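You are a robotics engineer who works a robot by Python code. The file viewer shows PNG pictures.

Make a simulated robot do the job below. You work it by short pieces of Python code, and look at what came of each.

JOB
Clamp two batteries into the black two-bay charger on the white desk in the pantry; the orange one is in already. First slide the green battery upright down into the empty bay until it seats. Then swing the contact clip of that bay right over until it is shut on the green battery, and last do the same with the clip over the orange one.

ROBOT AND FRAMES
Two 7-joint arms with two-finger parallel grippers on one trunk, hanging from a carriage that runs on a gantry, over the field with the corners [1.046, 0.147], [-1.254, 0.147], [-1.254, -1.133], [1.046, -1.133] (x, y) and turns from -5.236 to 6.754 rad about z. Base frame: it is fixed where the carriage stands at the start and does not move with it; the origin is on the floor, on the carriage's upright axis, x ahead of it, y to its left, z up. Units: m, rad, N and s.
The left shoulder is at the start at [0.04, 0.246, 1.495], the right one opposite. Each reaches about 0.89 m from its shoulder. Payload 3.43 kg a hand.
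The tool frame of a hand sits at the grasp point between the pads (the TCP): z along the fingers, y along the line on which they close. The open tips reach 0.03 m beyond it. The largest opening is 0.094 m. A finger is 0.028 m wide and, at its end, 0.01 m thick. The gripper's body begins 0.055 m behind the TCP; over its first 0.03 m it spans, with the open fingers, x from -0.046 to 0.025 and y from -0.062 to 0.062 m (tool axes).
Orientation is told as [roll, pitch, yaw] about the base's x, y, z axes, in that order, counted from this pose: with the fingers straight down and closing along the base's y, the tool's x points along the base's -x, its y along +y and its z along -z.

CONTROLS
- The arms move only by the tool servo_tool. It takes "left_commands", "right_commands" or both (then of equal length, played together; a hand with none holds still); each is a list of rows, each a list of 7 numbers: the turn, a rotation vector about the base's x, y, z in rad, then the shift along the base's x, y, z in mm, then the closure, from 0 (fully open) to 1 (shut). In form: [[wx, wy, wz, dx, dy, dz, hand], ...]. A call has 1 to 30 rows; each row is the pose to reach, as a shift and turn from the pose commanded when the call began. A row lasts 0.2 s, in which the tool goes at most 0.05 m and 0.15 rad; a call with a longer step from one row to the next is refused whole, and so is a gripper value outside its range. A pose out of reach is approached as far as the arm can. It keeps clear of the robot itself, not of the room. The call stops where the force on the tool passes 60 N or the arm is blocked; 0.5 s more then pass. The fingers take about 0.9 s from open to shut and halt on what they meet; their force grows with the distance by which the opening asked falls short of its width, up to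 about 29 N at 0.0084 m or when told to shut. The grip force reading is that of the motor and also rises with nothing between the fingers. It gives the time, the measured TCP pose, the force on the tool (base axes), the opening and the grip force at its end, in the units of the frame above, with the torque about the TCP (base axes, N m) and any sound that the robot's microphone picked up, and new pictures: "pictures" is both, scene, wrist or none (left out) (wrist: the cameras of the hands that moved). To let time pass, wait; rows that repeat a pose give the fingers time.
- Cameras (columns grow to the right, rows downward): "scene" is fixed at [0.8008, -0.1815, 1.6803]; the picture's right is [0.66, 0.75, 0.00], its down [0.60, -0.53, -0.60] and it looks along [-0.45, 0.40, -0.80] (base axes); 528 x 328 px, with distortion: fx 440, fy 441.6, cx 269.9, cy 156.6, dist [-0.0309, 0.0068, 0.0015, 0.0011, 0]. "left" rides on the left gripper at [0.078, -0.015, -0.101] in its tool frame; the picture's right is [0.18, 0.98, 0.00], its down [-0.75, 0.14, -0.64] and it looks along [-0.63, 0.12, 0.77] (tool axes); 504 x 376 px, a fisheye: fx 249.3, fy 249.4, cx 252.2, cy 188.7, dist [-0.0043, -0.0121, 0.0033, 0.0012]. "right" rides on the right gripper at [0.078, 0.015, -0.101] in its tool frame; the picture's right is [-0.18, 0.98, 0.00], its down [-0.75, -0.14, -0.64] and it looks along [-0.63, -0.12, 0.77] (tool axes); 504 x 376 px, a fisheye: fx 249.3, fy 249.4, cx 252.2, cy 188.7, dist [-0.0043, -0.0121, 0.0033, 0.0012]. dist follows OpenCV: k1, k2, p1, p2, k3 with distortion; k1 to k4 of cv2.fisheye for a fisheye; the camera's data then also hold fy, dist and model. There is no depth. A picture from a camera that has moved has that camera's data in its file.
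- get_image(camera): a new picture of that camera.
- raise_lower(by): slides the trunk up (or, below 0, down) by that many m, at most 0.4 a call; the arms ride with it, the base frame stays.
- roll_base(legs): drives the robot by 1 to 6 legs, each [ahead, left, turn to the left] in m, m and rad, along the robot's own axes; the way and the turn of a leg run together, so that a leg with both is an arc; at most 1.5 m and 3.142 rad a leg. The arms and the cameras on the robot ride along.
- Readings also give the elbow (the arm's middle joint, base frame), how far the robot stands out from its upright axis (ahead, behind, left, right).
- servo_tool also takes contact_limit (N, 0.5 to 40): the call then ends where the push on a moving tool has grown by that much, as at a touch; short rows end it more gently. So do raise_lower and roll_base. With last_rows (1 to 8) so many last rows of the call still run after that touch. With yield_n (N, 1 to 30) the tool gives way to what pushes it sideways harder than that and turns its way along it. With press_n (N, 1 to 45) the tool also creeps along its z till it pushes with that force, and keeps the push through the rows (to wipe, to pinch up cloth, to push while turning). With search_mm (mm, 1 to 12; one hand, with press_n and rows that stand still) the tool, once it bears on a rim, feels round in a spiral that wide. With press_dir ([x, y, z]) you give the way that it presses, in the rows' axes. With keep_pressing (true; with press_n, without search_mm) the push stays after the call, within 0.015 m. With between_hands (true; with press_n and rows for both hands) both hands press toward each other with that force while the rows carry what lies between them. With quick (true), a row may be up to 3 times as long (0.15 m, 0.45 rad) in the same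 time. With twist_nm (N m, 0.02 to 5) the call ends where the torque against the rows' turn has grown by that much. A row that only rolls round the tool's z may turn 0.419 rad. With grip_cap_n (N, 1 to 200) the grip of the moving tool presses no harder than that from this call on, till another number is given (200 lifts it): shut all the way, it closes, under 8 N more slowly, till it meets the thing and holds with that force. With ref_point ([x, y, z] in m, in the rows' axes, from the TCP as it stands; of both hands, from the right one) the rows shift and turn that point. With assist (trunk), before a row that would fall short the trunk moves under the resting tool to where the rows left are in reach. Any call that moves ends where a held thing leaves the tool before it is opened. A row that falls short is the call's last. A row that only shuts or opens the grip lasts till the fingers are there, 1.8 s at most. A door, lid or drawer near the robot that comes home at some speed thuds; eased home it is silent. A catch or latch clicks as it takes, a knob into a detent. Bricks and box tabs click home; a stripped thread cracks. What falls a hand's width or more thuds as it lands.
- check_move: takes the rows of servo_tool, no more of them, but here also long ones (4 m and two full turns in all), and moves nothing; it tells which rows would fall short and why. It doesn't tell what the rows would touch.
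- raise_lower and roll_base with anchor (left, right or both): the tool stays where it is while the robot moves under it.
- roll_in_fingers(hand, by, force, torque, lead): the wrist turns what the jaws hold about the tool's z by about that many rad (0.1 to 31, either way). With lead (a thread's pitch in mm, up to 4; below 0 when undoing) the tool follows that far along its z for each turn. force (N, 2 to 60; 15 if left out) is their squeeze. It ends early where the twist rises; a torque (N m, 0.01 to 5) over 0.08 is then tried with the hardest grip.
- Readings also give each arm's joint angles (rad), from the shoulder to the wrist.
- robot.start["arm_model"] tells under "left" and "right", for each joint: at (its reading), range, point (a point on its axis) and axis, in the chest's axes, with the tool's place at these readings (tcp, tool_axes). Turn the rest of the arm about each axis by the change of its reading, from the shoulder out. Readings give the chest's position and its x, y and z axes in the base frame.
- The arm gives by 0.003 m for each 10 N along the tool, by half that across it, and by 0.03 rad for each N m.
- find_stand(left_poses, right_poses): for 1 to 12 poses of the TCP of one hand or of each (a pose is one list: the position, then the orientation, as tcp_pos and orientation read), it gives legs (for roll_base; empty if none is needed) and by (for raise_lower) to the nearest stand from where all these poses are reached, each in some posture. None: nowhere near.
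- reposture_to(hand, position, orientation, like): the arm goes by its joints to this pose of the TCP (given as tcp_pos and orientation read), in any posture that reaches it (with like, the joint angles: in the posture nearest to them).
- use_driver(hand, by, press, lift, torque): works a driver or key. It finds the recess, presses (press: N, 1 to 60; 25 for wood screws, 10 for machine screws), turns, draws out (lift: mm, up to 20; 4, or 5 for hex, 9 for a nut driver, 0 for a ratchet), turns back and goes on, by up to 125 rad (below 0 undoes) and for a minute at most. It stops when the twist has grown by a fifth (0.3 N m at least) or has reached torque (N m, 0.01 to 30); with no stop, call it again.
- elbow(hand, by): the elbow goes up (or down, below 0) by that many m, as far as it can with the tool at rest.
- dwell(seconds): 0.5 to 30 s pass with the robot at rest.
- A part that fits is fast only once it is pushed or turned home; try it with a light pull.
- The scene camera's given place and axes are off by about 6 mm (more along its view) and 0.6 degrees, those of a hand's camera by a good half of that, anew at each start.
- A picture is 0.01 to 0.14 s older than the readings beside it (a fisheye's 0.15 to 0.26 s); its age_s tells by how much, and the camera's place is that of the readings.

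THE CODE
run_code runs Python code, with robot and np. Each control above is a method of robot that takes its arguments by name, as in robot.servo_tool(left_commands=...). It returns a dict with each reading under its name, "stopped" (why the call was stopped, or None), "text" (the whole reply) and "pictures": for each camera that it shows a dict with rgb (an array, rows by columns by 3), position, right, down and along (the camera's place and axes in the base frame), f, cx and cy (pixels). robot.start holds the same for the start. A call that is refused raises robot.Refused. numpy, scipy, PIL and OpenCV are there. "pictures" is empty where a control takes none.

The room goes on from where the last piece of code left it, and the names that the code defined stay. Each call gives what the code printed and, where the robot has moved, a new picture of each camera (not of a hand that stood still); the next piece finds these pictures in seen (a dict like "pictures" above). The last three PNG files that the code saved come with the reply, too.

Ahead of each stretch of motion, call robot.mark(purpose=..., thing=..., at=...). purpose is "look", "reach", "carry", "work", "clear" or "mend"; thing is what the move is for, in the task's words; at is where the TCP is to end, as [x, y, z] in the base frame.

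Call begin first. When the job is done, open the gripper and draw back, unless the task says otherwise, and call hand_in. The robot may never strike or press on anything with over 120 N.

Request:
begin()

```text
The code runs in /workdir/runs/start0.
t: 0.0
left_tcp_pos: [0.3804, 0.3562, 0.9998]
left_orientation: [0.0, 0.0, -0.001]
left_wrist_force: [0.4, 0.3, -0.5]
left_wrist_torque: [-0.02, -0.01, 0.01]
left_gripper_width: 0.094
left_gripper_force: 0.1
left_joint angles: [-0.094, -0.03, 0.309, 1.855, 0.007, -1.756, -0.316]
left_elbow: [0.0371, 0.2481, 1.1518]
right_tcp_pos: [0.3882, -0.0559, 1.2699]
right_orientation: [0.0, -0.001, -0.001]
right_wrist_force: [0.4, -0.4, -0.4]
right_wrist_torque: [-0.02, 0.03, 0.0]
right_gripper_width: 0.094
right_gripper_force: 0.2
right_joint angles: [2.016, 0.325, -1.93, 2.051, -1.192, 0.278, -3.011]
right_elbow: [0.3418, -0.3281, 1.629]
trunk travel left (down, up): [-0.728, 0.053]
robot x, y, heading: [0.0025, -0.0021, 0.007]
stands out: [0.434, 0.094, 0.418, 0.395]
chest position: [0.0008, 0.0003, 1.4955]
chest axes: [[1.0, 0.0, 0.0], [0.0, 1.0, 0.0], [0.0, 0.0, 1.0]]
at 0 s; pictures: scene, right, left
```

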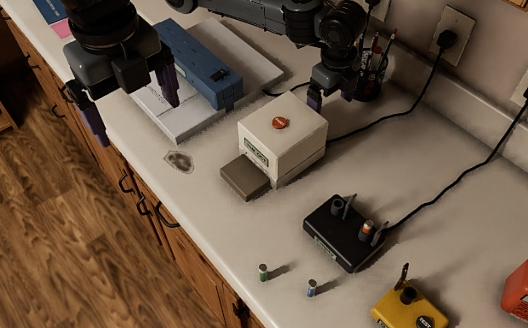

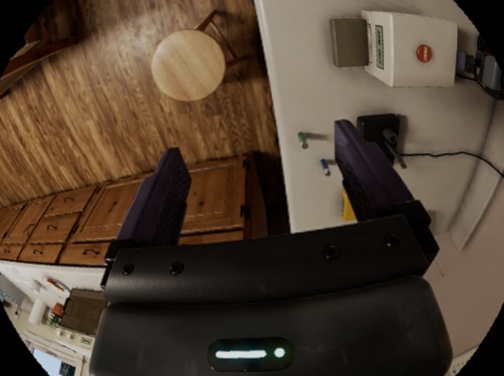

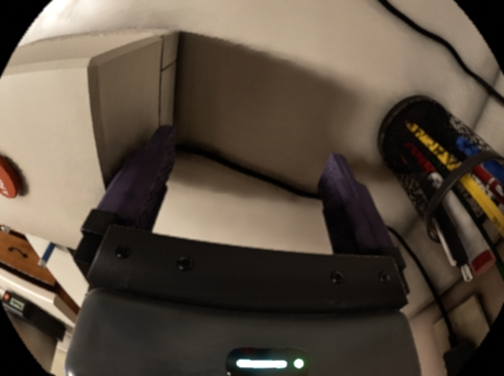

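```python
import cv2
from PIL import Image
print(robot.start.keys())
P=robot.start['pictures']
for k,v in P.items():
    print(k,{a:(b if a!='rgb' else b.shape) for a,b in v.items()})
print(robot.start['arm_model'])
def crop(p,x0,y0,x1,y1,s,name):
    im=Image.fromarray(np.asarray(p['rgb']).astype(np.uint8)).crop((x0,y0,x1,y1)).resize(((x1-x0)*s,(y1-y0)*s),Image.BICUBIC)
    im.save(name)
crop(P['scene'],230,170,430,328,6,'a.png')
crop(P['right'],280,90,430,230,7,'b.png')
crop(P['scene'],0,0,528,328,3,'c.png')
```

```text
dict_keys(['stopped', 'text', 't', 'left_tcp_pos', 'left_orientation', 'left_wrist_force', 'left_wrist_torque', 'left_gripper_width', 'left_gripper_force', 'left_joint angles', 'left_elbow', 'right_tcp_pos', 'right_orientation', 'right_wrist_force', 'right_wrist_torque', 'right_gripper_width', 'right_gripper_force', 'right_joint angles', 'right_elbow', 'trunk travel left (down, up)', 'robot x, y, heading', 'stands out', 'chest position', 'chest axes', 'pictures', 'arm_model'])
scene {'position': array([ 0.8008, -0.1815,  1.6803]), 'right': array([0.6633, 0.7484, 0.    ]), 'down': array([ 0.596 , -0.5282, -0.6048]), 'along': array([-0.4527,  0.4012, -0.7963]), 'f': 440.0, 'cx': 269.9, 'cy': 156.6, 'fy': 441.6, 'dist': array([-0.0309,  0.0068,  0.0015,  0.0011,  0.    ]), 'model': 'radial', 'age_s': 0.019, 'rgb': (328, 528, 3)}
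right {'position': array([ 0.3109, -0.0402,  1.3704]), 'right': array([ 1.840e-01,  9.829e-01, -9.000e-04]), 'down': array([ 0.754 , -0.1405,  0.6417]), 'along': array([ 0.6305, -0.1188, -0.767 ]), 'f': 249.3, 'cx': 252.2, 'cy': 188.7, 'fy': 249.4, 'dist': array([-0.0043, -0.0121,  0.0033,  0.0012]), 'model': 'fisheye', 'age_s': 0.173, 'rgb': (376, 504, 3)}
left {'position': array([0.3033, 0.34  , 1.1003]), 'right': array([-1.848e-01,  9.828e-01,  6.000e-04]), 'down': array([0.7531, 0.1412, 0.6426]), 'along': array([ 0.6314,  0.1192, -0.7662]), 'f': 249.3, 'cx': 252.2, 'cy': 188.7, 'fy': 249.4, 'dist': array([-0.0043, -0.0121,  0.0033,  0.0012]), 'model': 'fisheye', 'age_s': 0.195, 'rgb': (376, 504, 3)}
{'left': {'at': [-0.09495, -0.02897, 0.3084, 1.85441, 0.00698, -1.75528, -0.3166], 'range': [[-1.15192, 2.96706], [-0.40143, 2.56563], [-2.56563, 2.56563], [0.03491, 2.51327], [-1.46608, 1.46608], [-2.00713, 2.00713], [-3.00197, 3.00197]], 'point': [[0.04, 0.1732, 0.0], [0.04, 0.2462, 0.0], [0.0304, 0.2432, -0.1011], [0.0375, 0.2459, -0.3402], [0.308, 0.3324, -0.3191], [0.381, 0.3563, -0.3047], [0.381, 0.3563, -0.3597]], 'axis': [[0.0, -1.0, 0.0], [0.9955, 0.0, -0.0948], [0.0948, 0.029, 0.9951], [0.3047, -0.9524, -0.0013], [-0.1743, -0.0571, 0.983], [0.3113, -0.9503, 0.0], [0.0, 0.0, 1.0]], 'slides': [False, False, False, False, False, False, False], 'tcp': [0.381, 0.3563, -0.4947], 'tool_axes': [[-1.0, 0.0, 0.0], [0.0, 1.0, 0.0], [0.0, 0.0, -1.0]]}, 'right': {'at': [2.01516, 0.32481, -1.92981, 2.05024, -1.19241, 0.27786, -3.00999], 'range': [[-1.15192, 2.96706], [-0.40143, 2.56563], [-2.56563, 2.56563], [0.03491, 2.51327], [-1.46608, 1.46608], [-2.00713, 2.00713], [-3.00197, 3.00197]], 'point': [[0.04, -0.1732, 0.0], [0.04, -0.2462, 0.0], [0.127, -0.2786, 0.0414], [0.343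, -0.3266, 0.1322], [0.3668, -0.0581, 0.0402], [0.3881, -0.0553, -0.035], [0.3881, -0.0553, -0.09]], 'axis': [[0.0, -1.0, 0.0], [0.43, 0.0, -0.9028], [0.8556, -0.3192, 0.4075], [-0.3013, 0.333, 0.8935], [0.9533, 0.1262, 0.2745], [-0.1312, 0.9914, -0.0002], [0.0002, -0.0002, -1.0]], 'slides': [False, False, False, False, False, False, False], 'tcp': [0.3881, -0.0554, -0.225], 'tool_axes': [[-1.0, 0.0001, -0.0002], [0.0001, 1.0, -0.0002], [0.0002, -0.0002, -1.0]]}}
at 0 s; pictures: a.png, b.png, c.png
```

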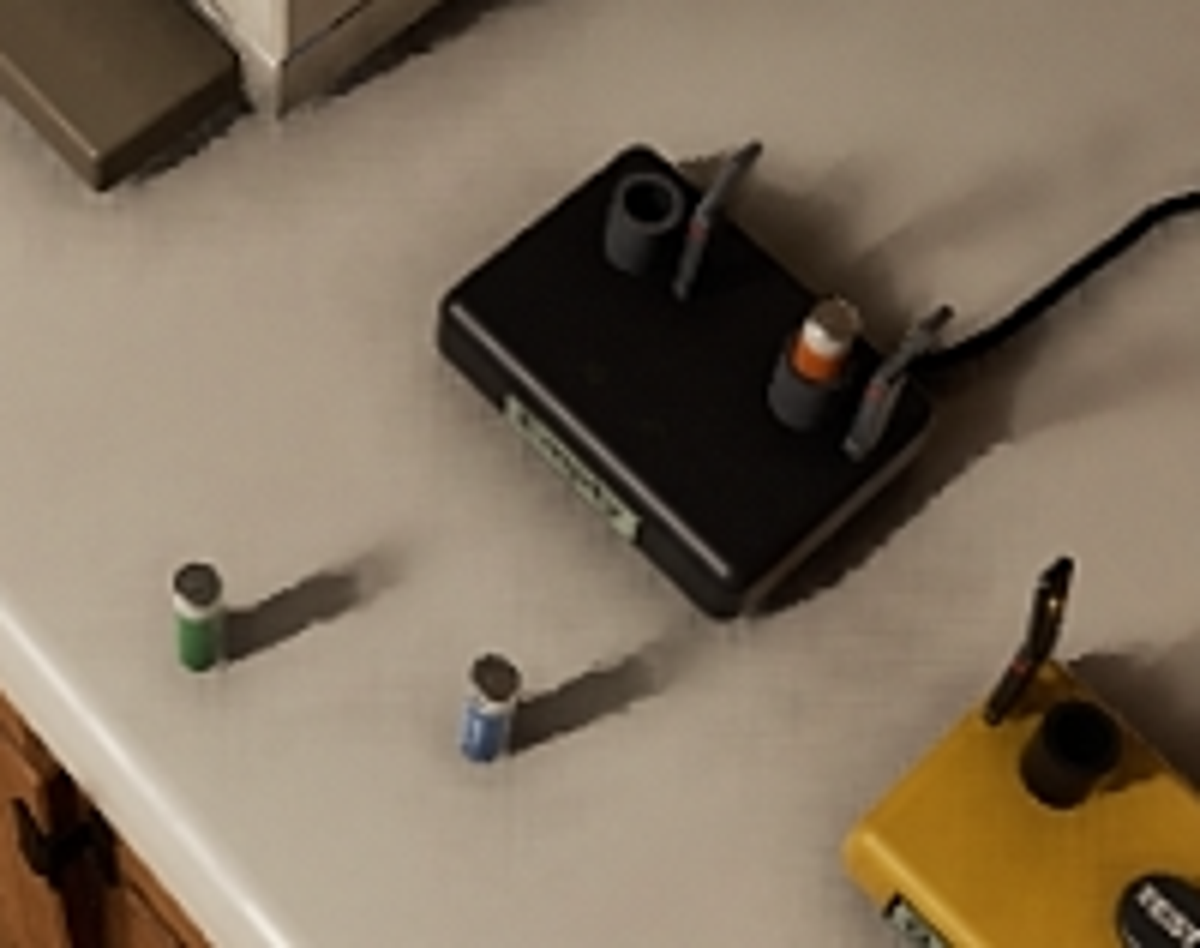

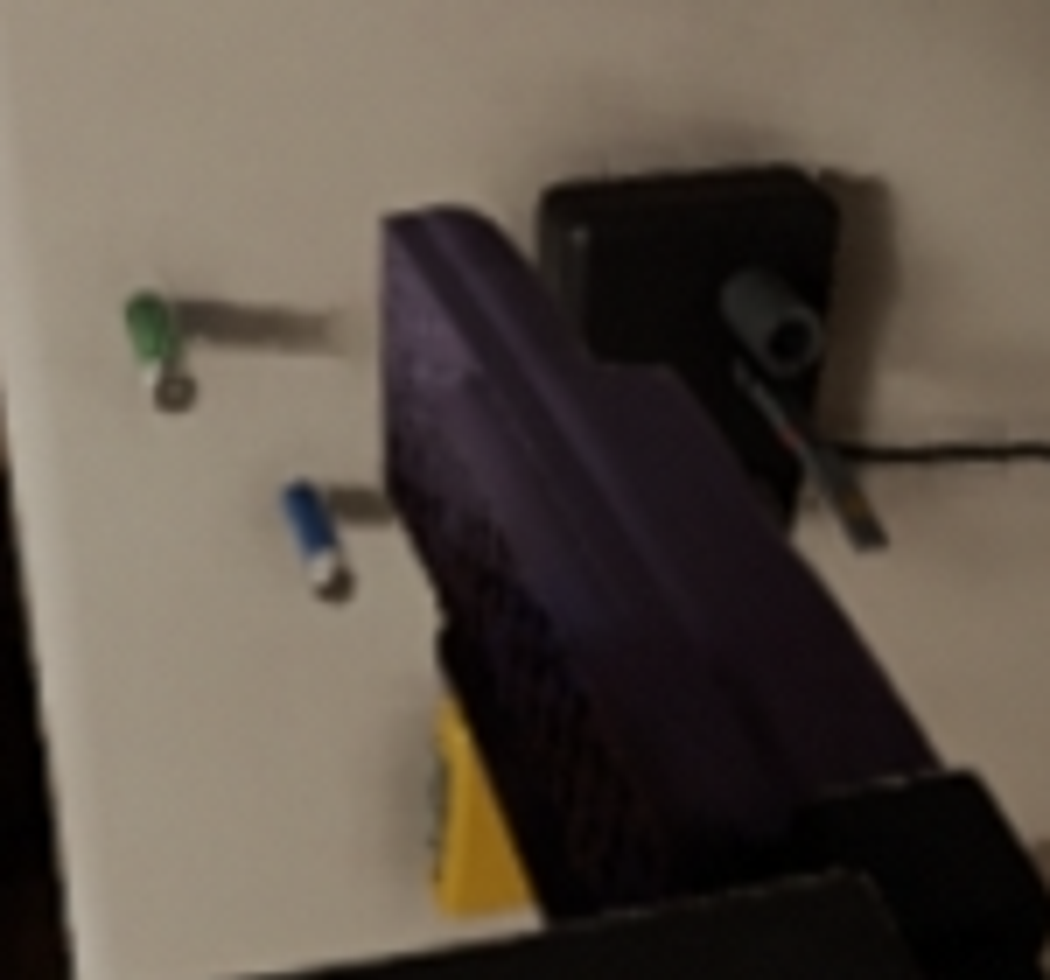

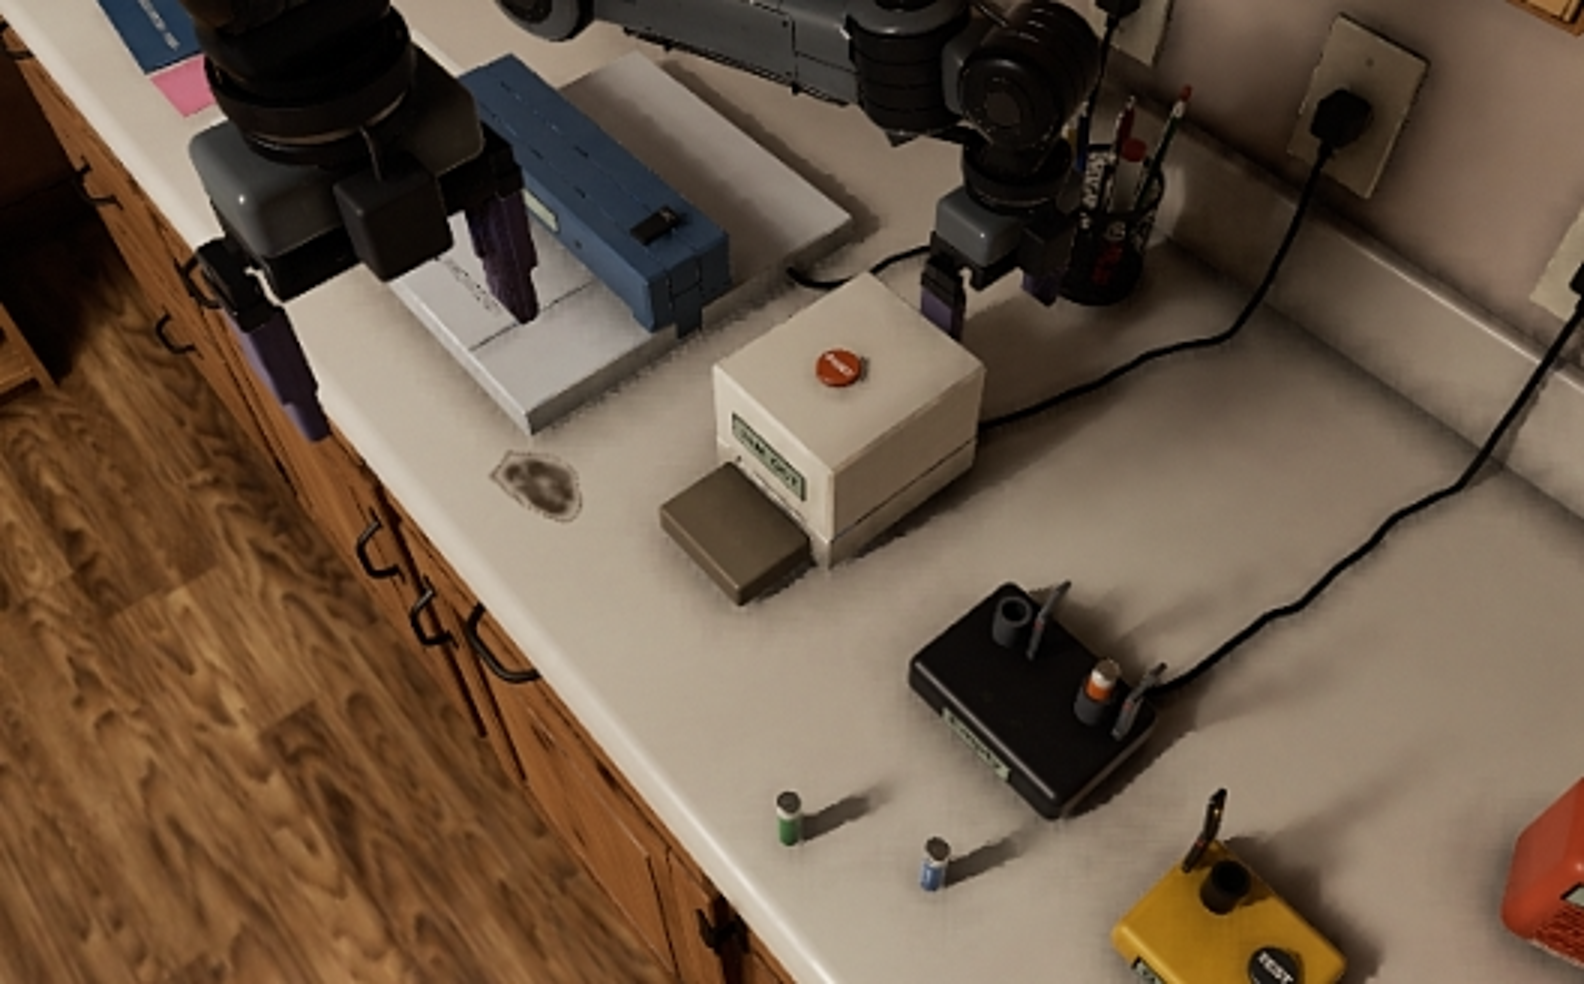

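```python
def K(p): return np.array([[p['f'],0,p['cx']],[0,p.get('fy',p['f']),p['cy']],[0,0,1.]])
def Rm(p): return np.array([p['right'],p['down'],p['along']]).T
def ray(p,u,v):
    pt=np.array([[[u,v]]],float)
    if p['model']=='fisheye': n=cv2.fisheye.undistortPoints(pt,K(p),np.array(p['dist'],float))[0,0]
    else: n=cv2.undistortPoints(pt,K(p),np.array(p['dist'],float))[0,0]
    d=Rm(p)@np.array([n[0],n[1],1]); return np.array(p['position']),d/np.linalg.norm(d)
def proj(p,X):
    X=np.atleast_2d(np.array(X,float)); c=(X-np.array(p['position']))@Rm(p)
    if p['model']=='fisheye': o,_=cv2.fisheye.projectPoints(c.reshape(-1,1,3),np.zeros(3),np.zeros(3),K(p),np.array(p['dist'],float))
    else: o,_=cv2.projectPoints(c.reshape(-1,1,3),np.zeros(3),np.zeros(3),K(p),np.array(p['dist'],float))
    return o.reshape(-1,2)
def tri(*obs):
    A=np.zeros((3,3));b=np.zeros(3);rs=[]
    for p,u,v in obs:
        o,d=ray(p,u,v);M=np.eye(3)-np.outer(d,d);A+=M;b+=M@o;rs.append((o,M))
    X=np.linalg.solve(A,b)
    return X.round(4),[round(float(np.linalg.norm(M@(X-o))),4) for o,M in rs]
def onz(p,u,v,z):
    o,d=ray(p,u,v);return (o+d*(z-o[2])/d[2]).round(4)
S=P['scene'];R0=P['right'];L0=P['left']
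sa=lambda x,y:(S,230+(x+.5)/6-.5,170+(y+.5)/6-.5)
rb=lambda x,y:(R0,280+(x+.5)/7-.5,90+(y+.5)/7-.5)
print('green top',tri(sa(198,582),rb(174,391)))
print('green bot',tri(sa(198,653),rb(146,312)))
print('blue top',tri(sa(495,677),rb(333,583)))
print('blue bot',tri(sa(483,745),rb(300,497)))
print('bay top',tri(sa(649,200),rb(791,343)))
print('clip tip',tri(sa(755,146),rb(872,543)))
print('clip red',tri(sa(696,232),rb(790,437)))
print('clip base',tri(sa(682,295),rb(742,372)))
```

```text
green top (array([0.5608, 0.0144, 0.9592]), [0.0002, 0.0002])
green bot (array([0.5617, 0.0137, 0.9101]), [0.001, 0.001])
blue top (array([0.6371, 0.0596, 0.9565]), [0.0003, 0.0003])
blue bot (array([0.6385, 0.0595, 0.9072]), [0.0012, 0.0012])
bay top (array([0.563 , 0.1993, 0.9699]), [0.0003, 0.0003])
clip tip (array([0.5915, 0.2017, 1.0303]), [0.0017, 0.0017])
clip red (array([0.5851, 0.1941, 0.9848]), [0.0001, 0.0001])
clip base (array([0.5858, 0.1953, 0.9467]), [0.0008, 0.0008])
at 0 s; pictures: none, as the robot has not moved
```

```python
for n,(x,y),z in [('c1',(640,148),.942),('c2',(445,300),.942),('c3',(737,585),.942),('c4',(932,400),.942),('orange top',(832,320),.99),('orange bay base',(803,402),.942),('bay base',(636,248),.942),
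  ('post2 base',(856,452),.942),('red2',(876,394),.985),('tip2',(945,312),1.03),('post1 base',(682,295),.942),('red1',(696,232),.985),('tip1',(755,146),1.03),('ybay',(1087,733),.97),('ytip',(1062,562),1.03)]:
    print(n,onz(*sa(x,y),z))
sc=lambda x,y:(S,(x+.5)/3-.5,(y+.5)/3-.5)
for n,(x,y),z in [('box bottom',(832,565),.908),('box bottom2',(975,465),.908),('box top',(835,475),1.01),('box top2',(985,370),1.01),('box top3',(715,368),1.01),('box top4',(865,273),1.01),('tray',(740,605),.908),('edge',(820,975),.908),('edge',(330,410),.908),('back',(1500,465),.908),('back',(1200,265),.908)]:
    print(n,onz(*sc(x,y),z))
crop(S,320,185,400,255,14,'a.png')
crop(S,365,255,455,328,12,'b.png')
```

```text
c1 [0.5379 0.2269 0.942 ]
c2 [0.5359 0.1393 0.942 ]
c3 [0.6615 0.1374 0.942 ]
c4 [0.661  0.2276 0.942 ]
orange top [0.6337 0.1992 0.99  ]
orange bay base [0.6349 0.1972 0.942 ]
bay base [0.5631 0.1984 0.942 ]
post2 base [0.6568 0.1966 0.942 ]
red2 [0.657 0.193 0.985]
tip2 [0.6627 0.2026 1.03  ]
post1 base [0.5845 0.1968 0.942 ]
red1 [0.5852 0.194  0.985 ]
tip1 [0.591  0.2038 1.03  ]
ybay [0.7598 0.1653 0.97  ]
ytip [0.7306 0.1679 1.03  ]
box bottom [0.4331 0.1642 0.908 ]
box bottom2 [0.4381 0.3018 0.908 ]
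box top [0.4325 0.1656 1.01  ]
box top2 [0.4341 0.3012 1.01  ]
box top3 [0.3114 0.1655 1.01  ]
box top4 [0.3122 0.3037 1.01  ]
tray [0.4155 0.0955 0.908 ]
edge [ 0.6349 -0.0275  0.908 ]
edge [ 0.0738 -0.0291  0.908 ]
back [0.6966 0.5944 0.908 ]
back [0.4163 0.5941 0.908 ]
at 0 s; pictures: a.png, b.png
```

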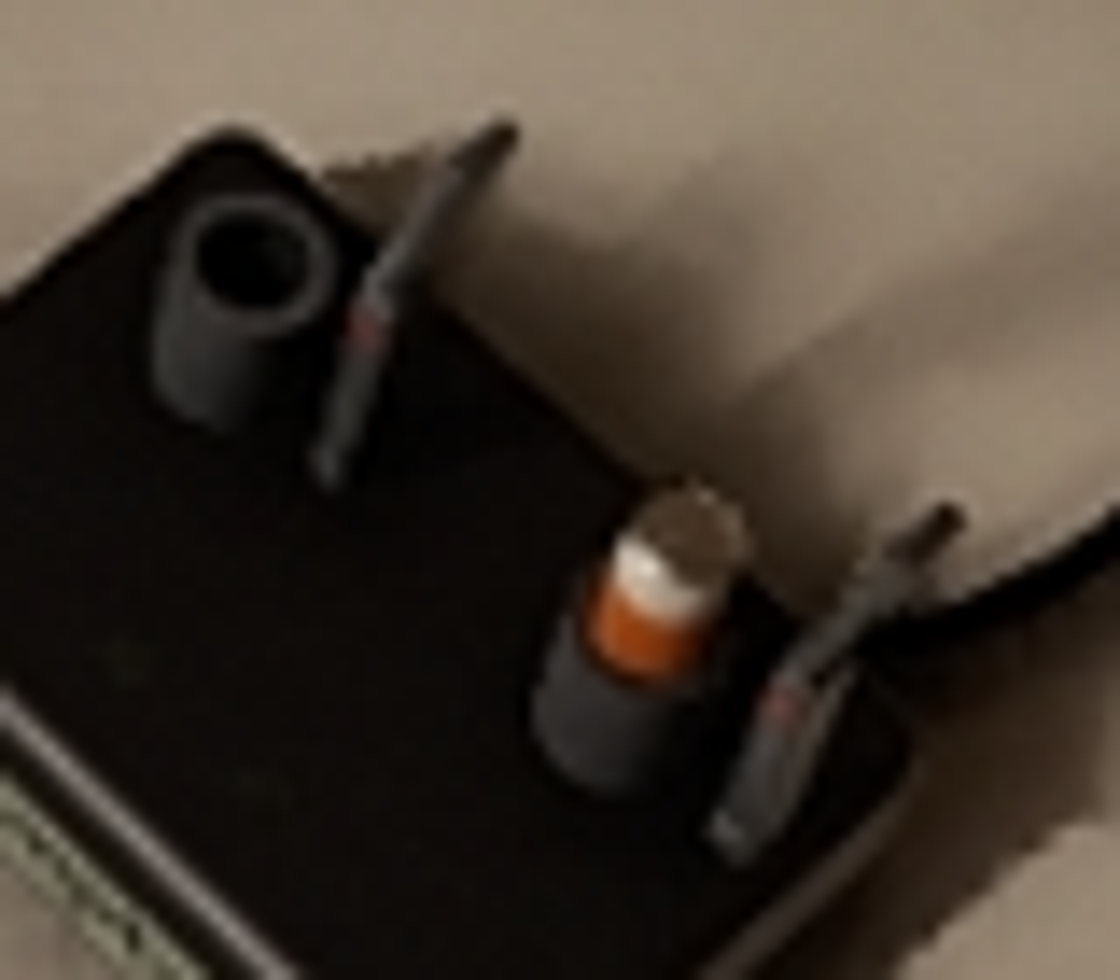

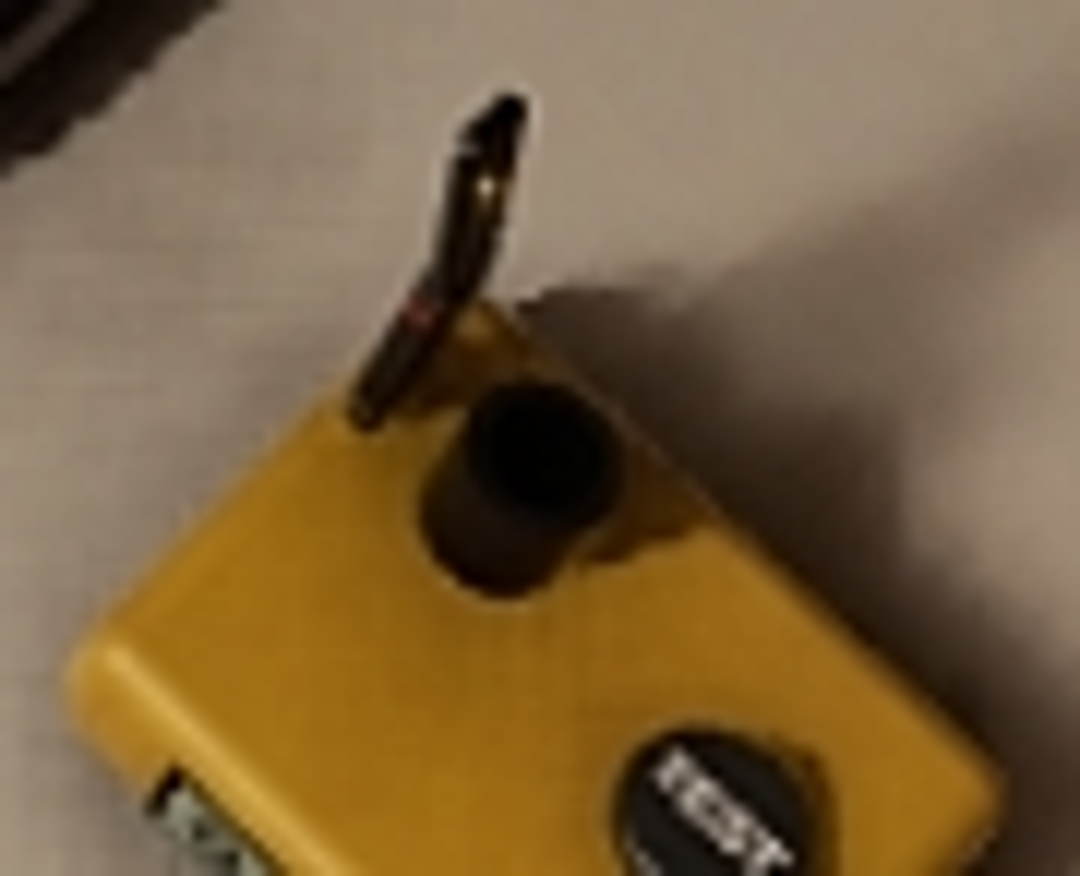

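```python
poses=[[0.561,0.014,0.975,0,0,0],[0.561,0.014,1.08,0,0,0],[0.563,0.199,1.005,0,0,0],[0.563,0.199,1.08,0,0,0],[0.69,0.199,1.08,0,0,0],[0.69,0.199,1.045,0,0,0],[0.62,0.199,1.02,0,0,0]]
print(robot.find_stand(left_poses=poses)['text'])
print(robot.find_stand(right_poses=poses)['text'])
p0=np.array(robot.start['left_tcp_pos'])
rows=[[0,0,0,0,0,100,0]]+[[0,0,0,*((np.array(p[:3])-p0)*1000),0] for p in [poses[1]]+poses]
print(robot.check_move(left_commands=rows)['text'])
```

```text
legs: [[0.15, -0.075, 0.0]]
by: 0.0
legs: [[0.225, 0.1436, 0.0]]
by: -0.1
left hand would fall short: row 1, 2, 3, 6 (row 1: the arm would meet the robot's body; short by 0.095 m and 0.0 rad; another posture of the arm reaches the last pose; with assist the robot looks for a place from which the rows are in reach)
at 0 s; pictures: scene
```

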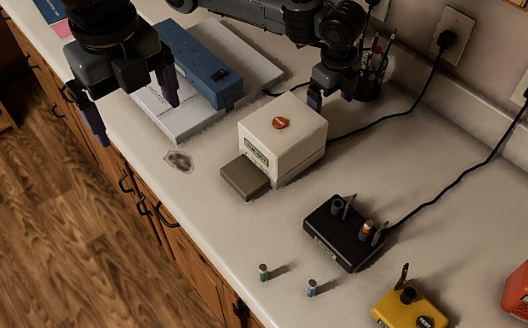

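```python
def chk(pts,p0=p0,hand='left'):
    rows=[[*(p[3:6] if len(p)>3 else [0,0,0]),*((np.array(p[:3])-p0)*1000),0] for p in pts]
    r=robot.check_move(**{hand+'_commands':rows}); print(r['text'])
chk([[0.42,0.356,1.02]])
chk([[0.42,0.356,1.02],[0.47,0.35,1.06],[0.5,0.3,1.09],[0.5,0.2,1.09],[0.53,0.1,1.08],[0.561,0.014,1.04],[0.561,0.014,0.975]])
chk([[0.46,0.356,1.02],[0.5,0.35,1.06],[0.52,0.3,1.08],[0.52,0.2,1.08],[0.53,0.1,1.07],[0.561,0.014,1.04],[0.561,0.014,0.975]])
chk([[0.40,0.356,1.06,0,-0.3,0],[0.45,0.3,1.1,0,-0.3,0],[0.5,0.2,1.09,0,-0.2,0],[0.53,0.1,1.08],[0.561,0.014,1.04],[0.561,0.014,0.975]])
```

```text
every row is in reach
left hand would fall short: row 2, 3, 4, 5, 6, 7 (row 2: the arm would meet the robot's body; short by 0.064 m and 0.0 rad; another posture of the arm reaches the last pose; with assist the robot looks for a place from which the rows are in reach)
left hand would fall short: row 2, 3, 4, 5, 6, 7 (row 2: the arm would meet the robot's body; short by 0.038 m and 0.0 rad; another posture of the arm reaches the last pose; with assist the robot looks for a place from which the rows are in reach)
every row is in reach
at 0 s; pictures: scene
```

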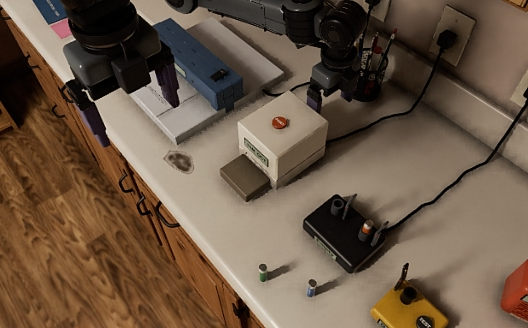

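```python
pre=[[0.40,0.356,1.06,0,-0.3,0],[0.45,0.3,1.1,0,-0.3,0],[0.5,0.2,1.09,0,-0.2,0],[0.53,0.1,1.08],[0.561,0.014,1.04],[0.561,0.014,0.975]]
chk(pre+[[0.561,0.014,1.03],[0.562,0.1,1.065],[0.563,0.199,1.065],[0.563,0.199,1.005],[0.563,0.199,1.075],[0.615,0.199,1.075],[0.615,0.199,1.045],[0.56,0.199,1.04],[0.55,0.199,1.02],[0.56,0.199,1.075],[0.685,0.199,1.075],[0.685,0.199,1.045],[0.62,0.199,1.02]])
from scipy.spatial.transform import Rotation as Rot
AM=robot.start['arm_model']
def fk(q,side='left',chest=np.array([0.0008,0.0003,1.4955])):
    m=AM[side];pts=[np.array(p) for p in m['point']]+[np.array(m['tcp'])];ax=[np.array(a) for a in m['axis']];T=np.array(m['tool_axes']).T
    for i in range(7):
        R=Rot.from_rotvec(ax[i]/np.linalg.norm(ax[i])*(q[i]-m['at'][i])).as_matrix()
        for j in range(i+1,8): pts[j]=pts[i]+R@(pts[j]-pts[i])
        for j in range(i+1,7): ax[j]=R@ax[j]
        T=R@T
    return np.array(pts)+chest,T
print(onz(*sc(1095,285),.908),onz(*sc(1120,185),1.0))
```

```text
left hand would fall short: row 11 (row 11: the arm would meet the robot's body; short by 0.01 m and 0.0 rad; another posture of the arm reaches the last pose; with assist the robot looks for a place from which the rows are in reach)
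[0.3736 0.5101 0.908 ] [0.3653 0.5255 1.    ]
at 0 s; pictures: scene
```

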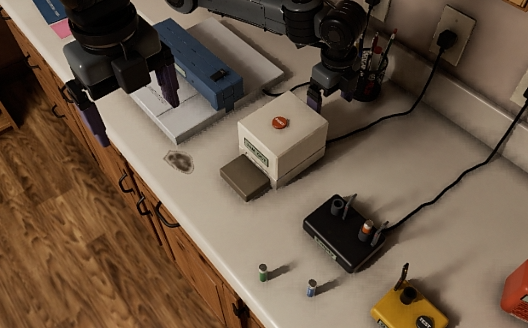

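```python
print(tri(sc(985,370),(L0,92,58)),tri(sc(975,465),(L0,180,32)))
print(tri(sc(839,366),(R0,424,53)))
o,d=ray(*sc(1575,35)); print([ (o+d*(y-o[1])/d[1]).round(3) for y in (0.3,0.45,0.62)])
from scipy.interpolate import CubicSpline, PchipInterpolator
cmd={'p':p0.copy(),'R':Rot.from_euler('xyz',robot.start['left_orientation']),'g':0.0}
def plan(wps,n,ease=True):
    """wps: list of (pos, rpy, grip); smooth path from the commanded pose"""
    Pp=[cmd['p']]+[np.array(w[0],float) for w in wps]
    W=[np.zeros(3)]+[(Rot.from_euler('xyz',w[1])*cmd['R'].inv()).as_rotvec() for w in wps]
    G=[cmd['g']]+[w[2] for w in wps]
    A=np.c_[np.array(W),(np.array(Pp)-cmd['p'])*1000,G]
    dd=np.maximum(np.linalg.norm(np.diff(A[:,3:6],axis=0),axis=1)/50,np.linalg.norm(np.diff(A[:,:3],axis=0),axis=1)/.15)+1e-6
    s=np.r_[0,np.cumsum(dd)]/dd.sum()
    f=PchipInterpolator(s,A)
    t=np.arange(1,n+1)/n
    if ease: t=0.35*t+0.65*(1-np.cos(np.pi*t))/2
    rows=f(t); rows[:,6]=np.clip(rows[:,6],0,1)
    return rows.tolist()
def run(rows,**kw):
    r=robot.servo_tool(left_commands=rows,**kw)
    if r['stopped'] is None and not any(k in kw for k in('press_n','yield_n')):
        cmd['p']=cmd['p']+np.array(rows[-1][3:6])/1000; cmd['R']=Rot.from_rotvec(rows[-1][:3])*cmd['R']
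    else:
        cmd['p']=np.array(r['left_tcp_pos']); cmd['R']=Rot.from_euler('xyz',r['left_orientation'])
    cmd['g']=rows[-1][6]
    print('\n'.join(l for l in r['text'].split('\n') if not l.startswith(('right_','chest axes','stands','robot x'))))
    return r
rows1=plan([([0.405,0.36,1.06],[0,-0.28,0],0.5),([0.45,0.31,1.095],[0,-0.3,0],0.5),([0.505,0.19,1.085],[0,-0.2,0],0.5)],11)
print(np.round(rows1,2)); print(robot.check_move(left_commands=rows1)['text'])
```

```text
(array([0.3724, 0.2955, 0.9896]), [0.0536, 0.0536]) (array([0.3707, 0.3055, 0.8605]), [0.0519, 0.0519])
(array([0.3758, 0.2191, 1.0241]), [0.0016, 0.0016])
[array([0.676, 0.3  , 1.399]), array([0.637, 0.45 , 1.311]), array([0.593, 0.62 , 1.211])]
[[-0.0000e+00 -6.0000e-02  0.0000e+00  1.5900e+00  1.4300e+00  9.9400e+00
   1.1000e-01]
 [-0.0000e+00 -1.5000e-01  0.0000e+00  5.8000e+00  2.8600e+00  2.4690e+01
   2.7000e-01]
 [-0.0000e+00 -2.3000e-01  0.0000e+00  1.3800e+01  3.6600e+00  4.2590e+01
   4.3000e-01]
 [-0.0000e+00 -2.8000e-01  0.0000e+00  2.5500e+01  3.7100e+00  6.1470e+01
   5.0000e-01]
 [-0.0000e+00 -2.9000e-01  0.0000e+00  4.6420e+01 -1.4690e+01  8.3200e+01
   5.0000e-01]
 [-0.0000e+00 -3.0000e-01  0.0000e+00  6.9780e+01 -4.6470e+01  9.5200e+01
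   5.0000e-01]
 [-0.0000e+00 -2.9000e-01  0.0000e+00  8.7240e+01 -7.5370e+01  9.4990e+01
   5.0000e-01]
 [-0.0000e+00 -2.7000e-01  0.0000e+00  1.0182e+02 -1.0432e+02  9.3740e+01
   5.0000e-01]
 [-0.0000e+00 -2.4000e-01  0.0000e+00  1.1285e+02 -1.3070e+02  9.1190e+01
   5.0000e-01]
 [-0.0000e+00 -2.2000e-01  0.0000e+00  1.2030e+02 -1.5200e+02  8.7970e+01
   5.0000e-01]
 [-0.0000e+00 -2.0000e-01  0.0000e+00  1.2460e+02 -1.6620e+02  8.5200e+01
   5.0000e-01]]
every row is in reach
at 0 s; pictures: scene
```

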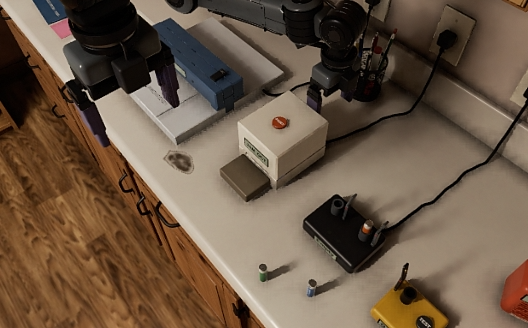

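```python
print(tri(sc(865,273),(L0,92,58)))
robot.mark(purpose='reach',thing='green battery',at=[0.561,0.014,0.975])
r=run(rows1,pictures='both')
L1=r['pictures']['left'];S1=r['pictures']['scene'];r1=r
crop(L1,150,60,370,260,5,'a.png')
```

```text
(array([0.3214, 0.2913, 1.0258]), [0.0025, 0.0025])
t: 2.7
left_tcp_pos: [0.5059, 0.1895, 1.0846]
left_orientation: [0.0, -0.202, 0.005]
left_wrist_force: [1.2, 0.3, -0.2]
left_wrist_torque: [0.01, -0.02, 0.03]
left_gripper_width: 0.0471
left_gripper_force: 0.1
left_joint angles: [0.168, 0.021, -0.176, 1.789, 0.068, -1.752, 0.115]
left_elbow: [0.1271, 0.2464, 1.1609]
left joints allow a turn about the tool's z of: [2.618, -3.665]
trunk travel left (down, up): [-0.728, 0.053]
chest position: [0.0007, 0.0004, 1.4955]
at 3 s; pictures: scene, left, a.png
```

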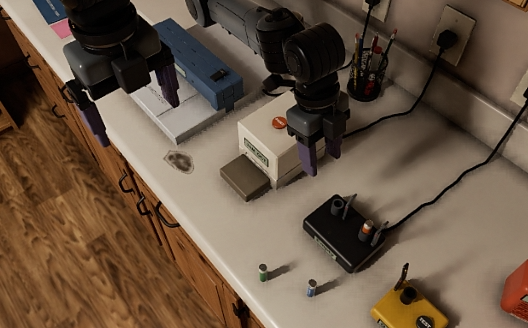

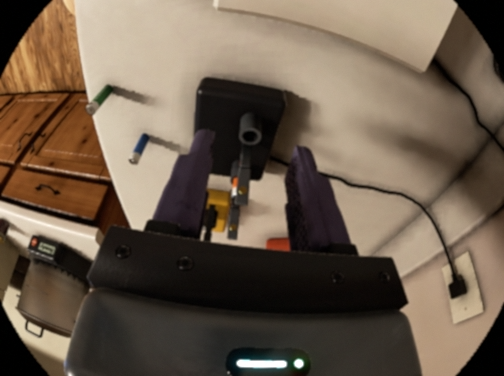

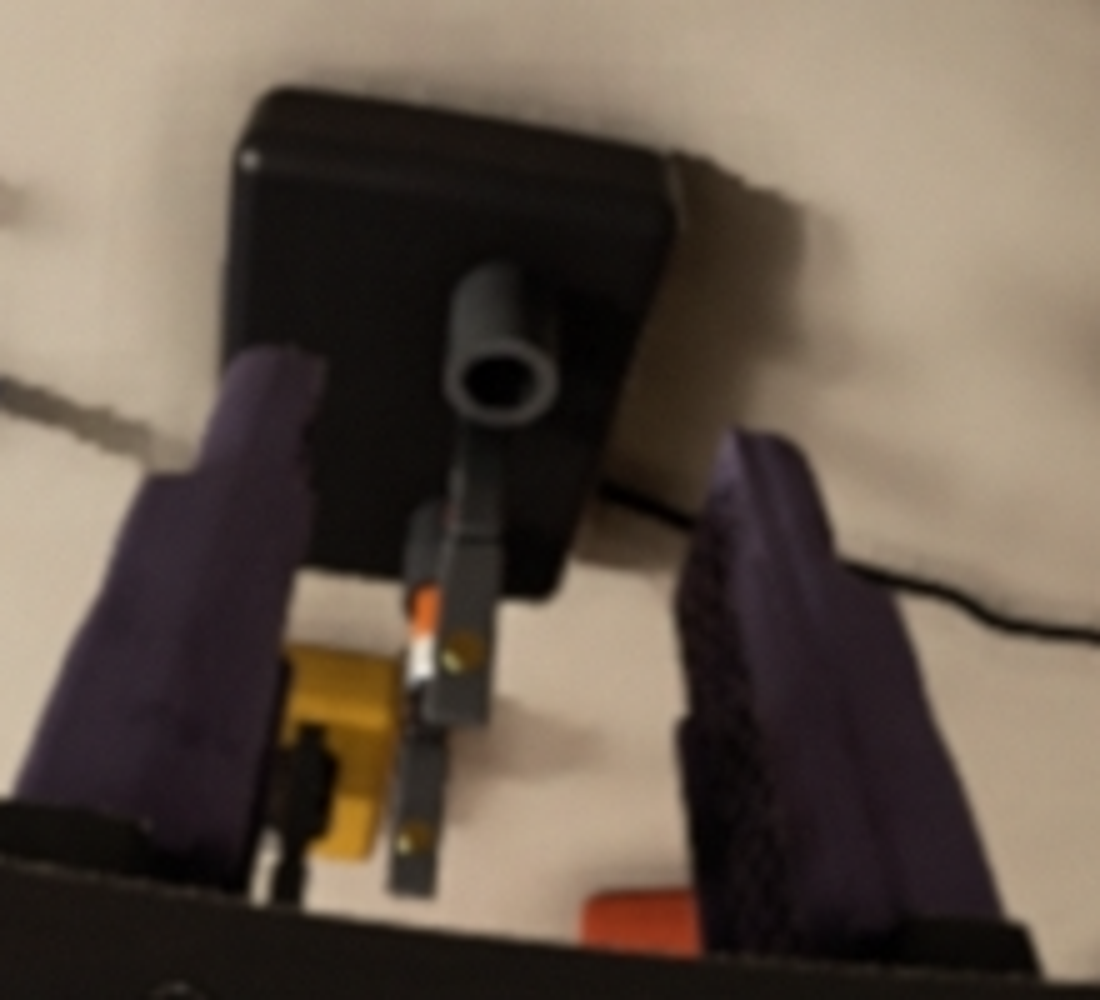

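```python
L1=robot.get_image(camera='left')['pictures']['left']
def C(p,x0,y0,s): return lambda x,y:(p,x0+(x+.5)/s-.5,y0+(y+.5)/s-.5)
crop(L1,70,70,170,175,10,'a.png')
crop(L1,215,100,285,245,8,'b.png')
crop(S1,280,120,360,190,12,'c.png')
print({k:v for k,v in L1.items() if k!='rgb'})
```

```text
{'position': array([0.4101, 0.1724, 1.1671]), 'right': array([-0.1852,  0.982 , -0.0361]), 'down': array([0.6104, 0.1438, 0.779 ]), 'along': array([ 0.7702,  0.1222, -0.626 ]), 'f': 249.3, 'cx': 252.2, 'cy': 188.7, 'fy': 249.4, 'dist': array([-0.0043, -0.0121,  0.0033,  0.0012]), 'model': 'fisheye', 'age_s': 0.187}
at 3 s; pictures: a.png, b.png, c.png
```

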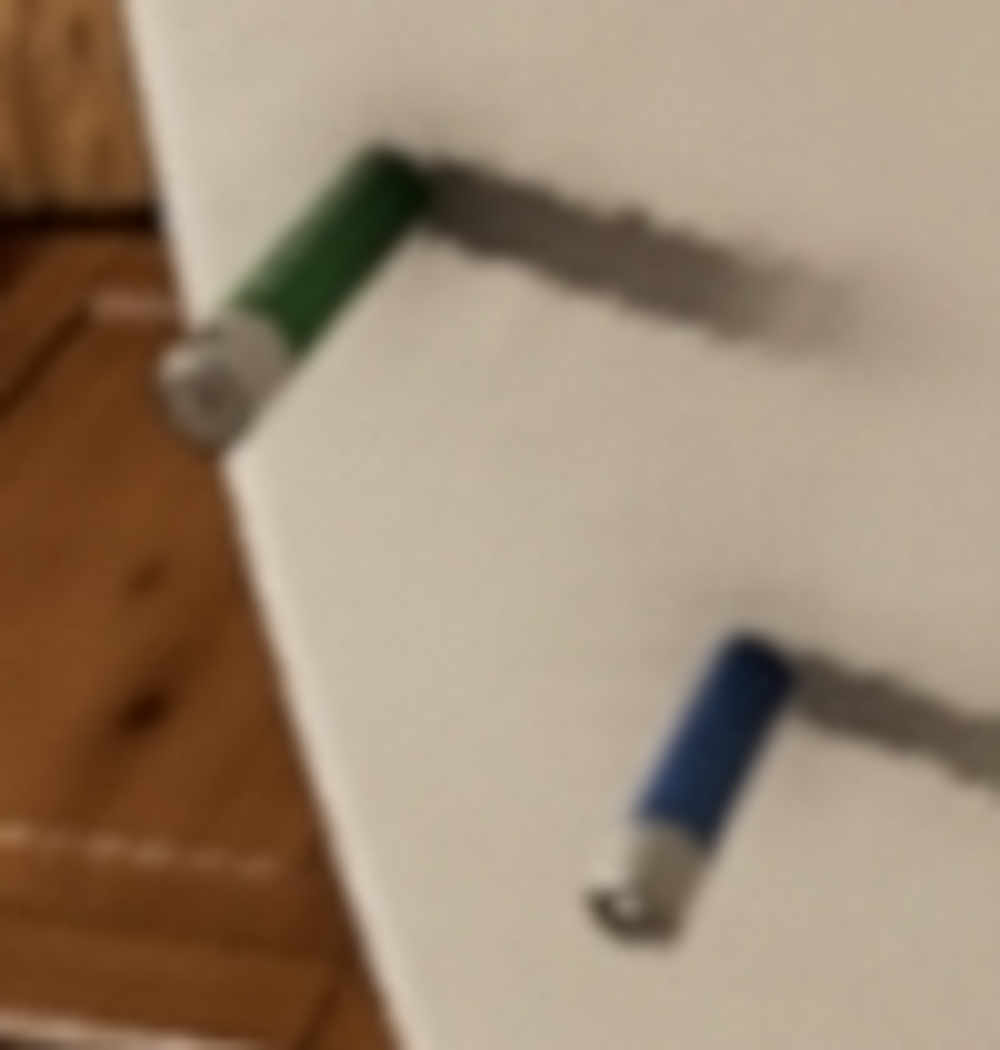

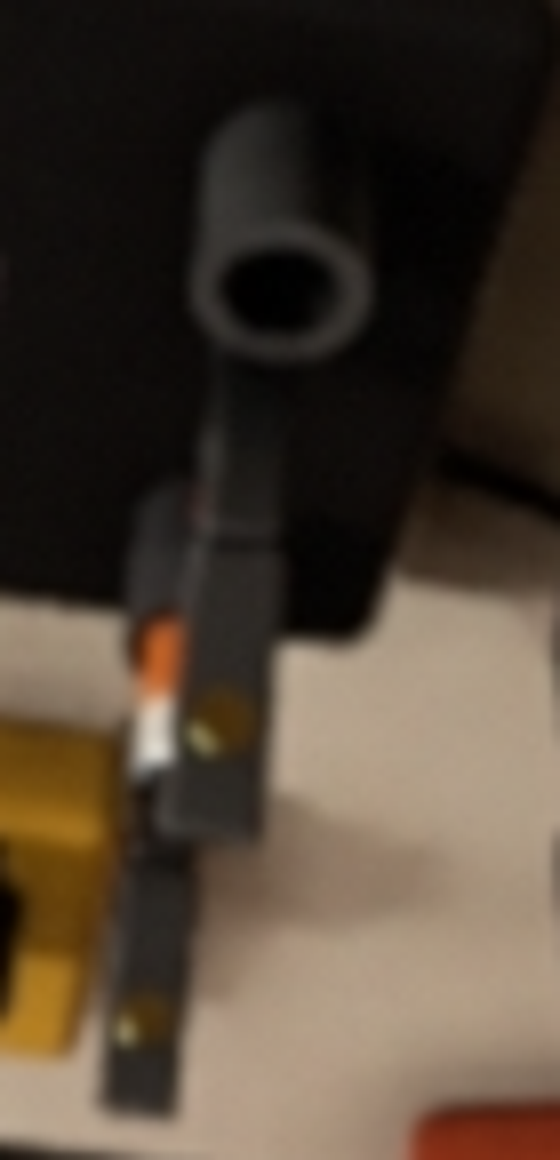

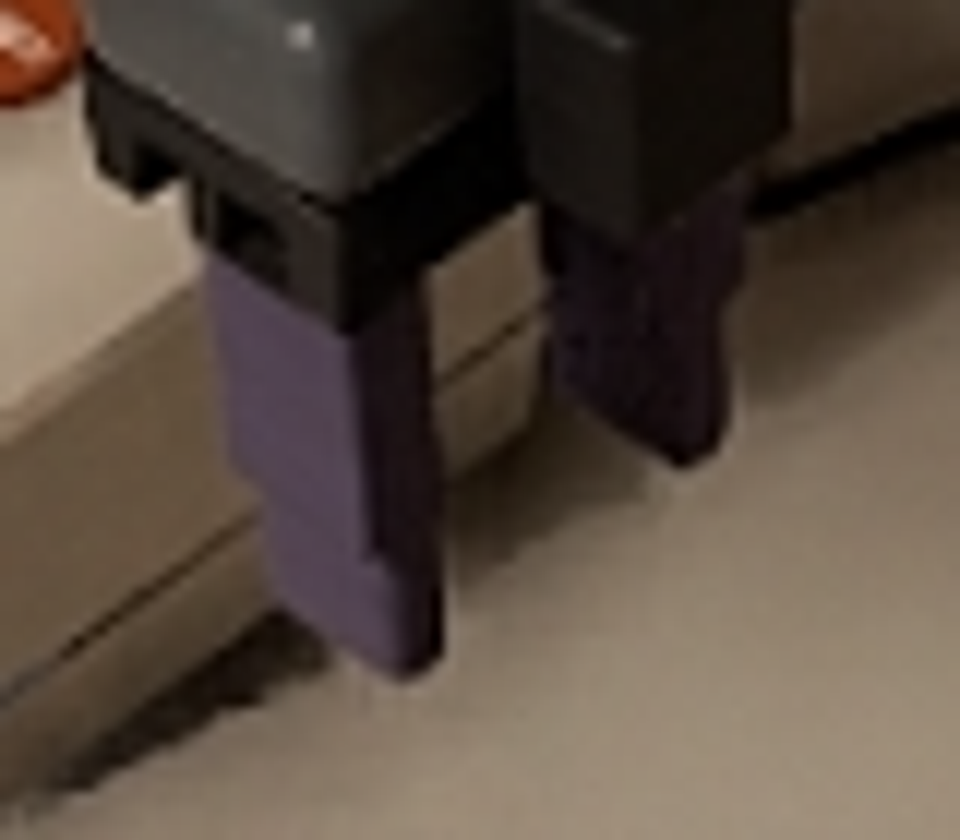

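```python
la=C(L1,70,70,10);lb=C(L1,215,100,8);sb=C(S,320,185,14)
print('green top',tri(sa(198,582),la(200,405)),tri(rb(174,391),la(200,405)))
print('green bot',tri(sa(198,653),la(393,187)),tri(rb(146,312),la(393,187)))
print('blue top',tri(sa(495,677),la(630,915)),tri(rb(333,583),la(630,915)))
print('bay',tri(sb(255,264),lb(280,290)),tri(rb(791,343),lb(280,290)))
print('tip1',tri(sb(480,142),lb(210,838)))
print('tip2',tri(sb(922,530),lb(140,1113)))
print('red1',tri(sb(365,328),lb(200,515)))
print('orange top',tri(sb(690,537),lb(170,785)))
def toolpts(r,pts,hand='left'):
    R=Rot.from_euler('xyz',r[hand+'_orientation']).as_matrix()@np.diag([-1,1,-1.])
    return np.array(r[hand+'_tcp_pos'])+np.array(pts)@R.T
def tips(r,hand='left'):
    w=r[hand+'_gripper_width']/2
    return toolpts(r,[[x,s*y,0.03] for s in(-1,1) for y in(w,w+.01) for x in(-.014,.014)],hand)
from PIL import ImageDraw
def over(p,x0,y0,x1,y1,s,pts,name,gamma=1.0,rad=2):
    a=(255*(np.asarray(p['rgb'])/255.)**gamma).astype(np.uint8)
    im=Image.fromarray(a).crop((x0,y0,x1,y1)).resize(((x1-x0)*s,(y1-y0)*s),Image.BICUBIC);d=ImageDraw.Draw(im)
    if len(pts):
      for u,v in proj(p,pts):
        x=(u-x0+.5)*s;y=(v-y0+.5)*s;d.ellipse([x-rad,y-rad,x+rad,y+rad],fill=(0,255,255))
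    im.save(name)
over(S1,280,120,360,190,12,tips(r1),'a.png',.7)
over(L1,150,100,370,260,5,tips(r1),'b.png',.7)
over(S1,60,60,200,160,8,tips(r1,'right'),'c.png',.7)
```

```text
green top (array([0.5627, 0.0118, 0.9664]), [0.0007, 0.0007]) (array([0.5577, 0.0138, 0.9688]), [0.0023, 0.0023])
green bot (array([0.5636, 0.0109, 0.9167]), [0.0001, 0.0001]) (array([0.5588, 0.0137, 0.9203]), [0.0021, 0.0021])
blue top (array([0.6387, 0.0554, 0.9656]), [0.001, 0.001]) (array([0.6292, 0.0576, 0.9703]), [0.0024, 0.0024])
bay (array([0.5654, 0.1935, 0.9763]), [0.0018, 0.0018]) (array([0.5545, 0.1903, 0.9859]), [0.0015, 0.0015])
tip1 (array([0.5931, 0.1932, 1.0392]), [0.0017, 0.0017])
tip2 (array([0.6635, 0.1931, 1.0384]), [0.0011, 0.0011])
red1 (array([0.5876, 0.1878, 0.9947]), [0.0013, 0.0013])
orange top (array([0.6366, 0.1918, 1.0007]), [0.0021, 0.0021])
at 3 s; pictures: a.png, b.png, c.png
```

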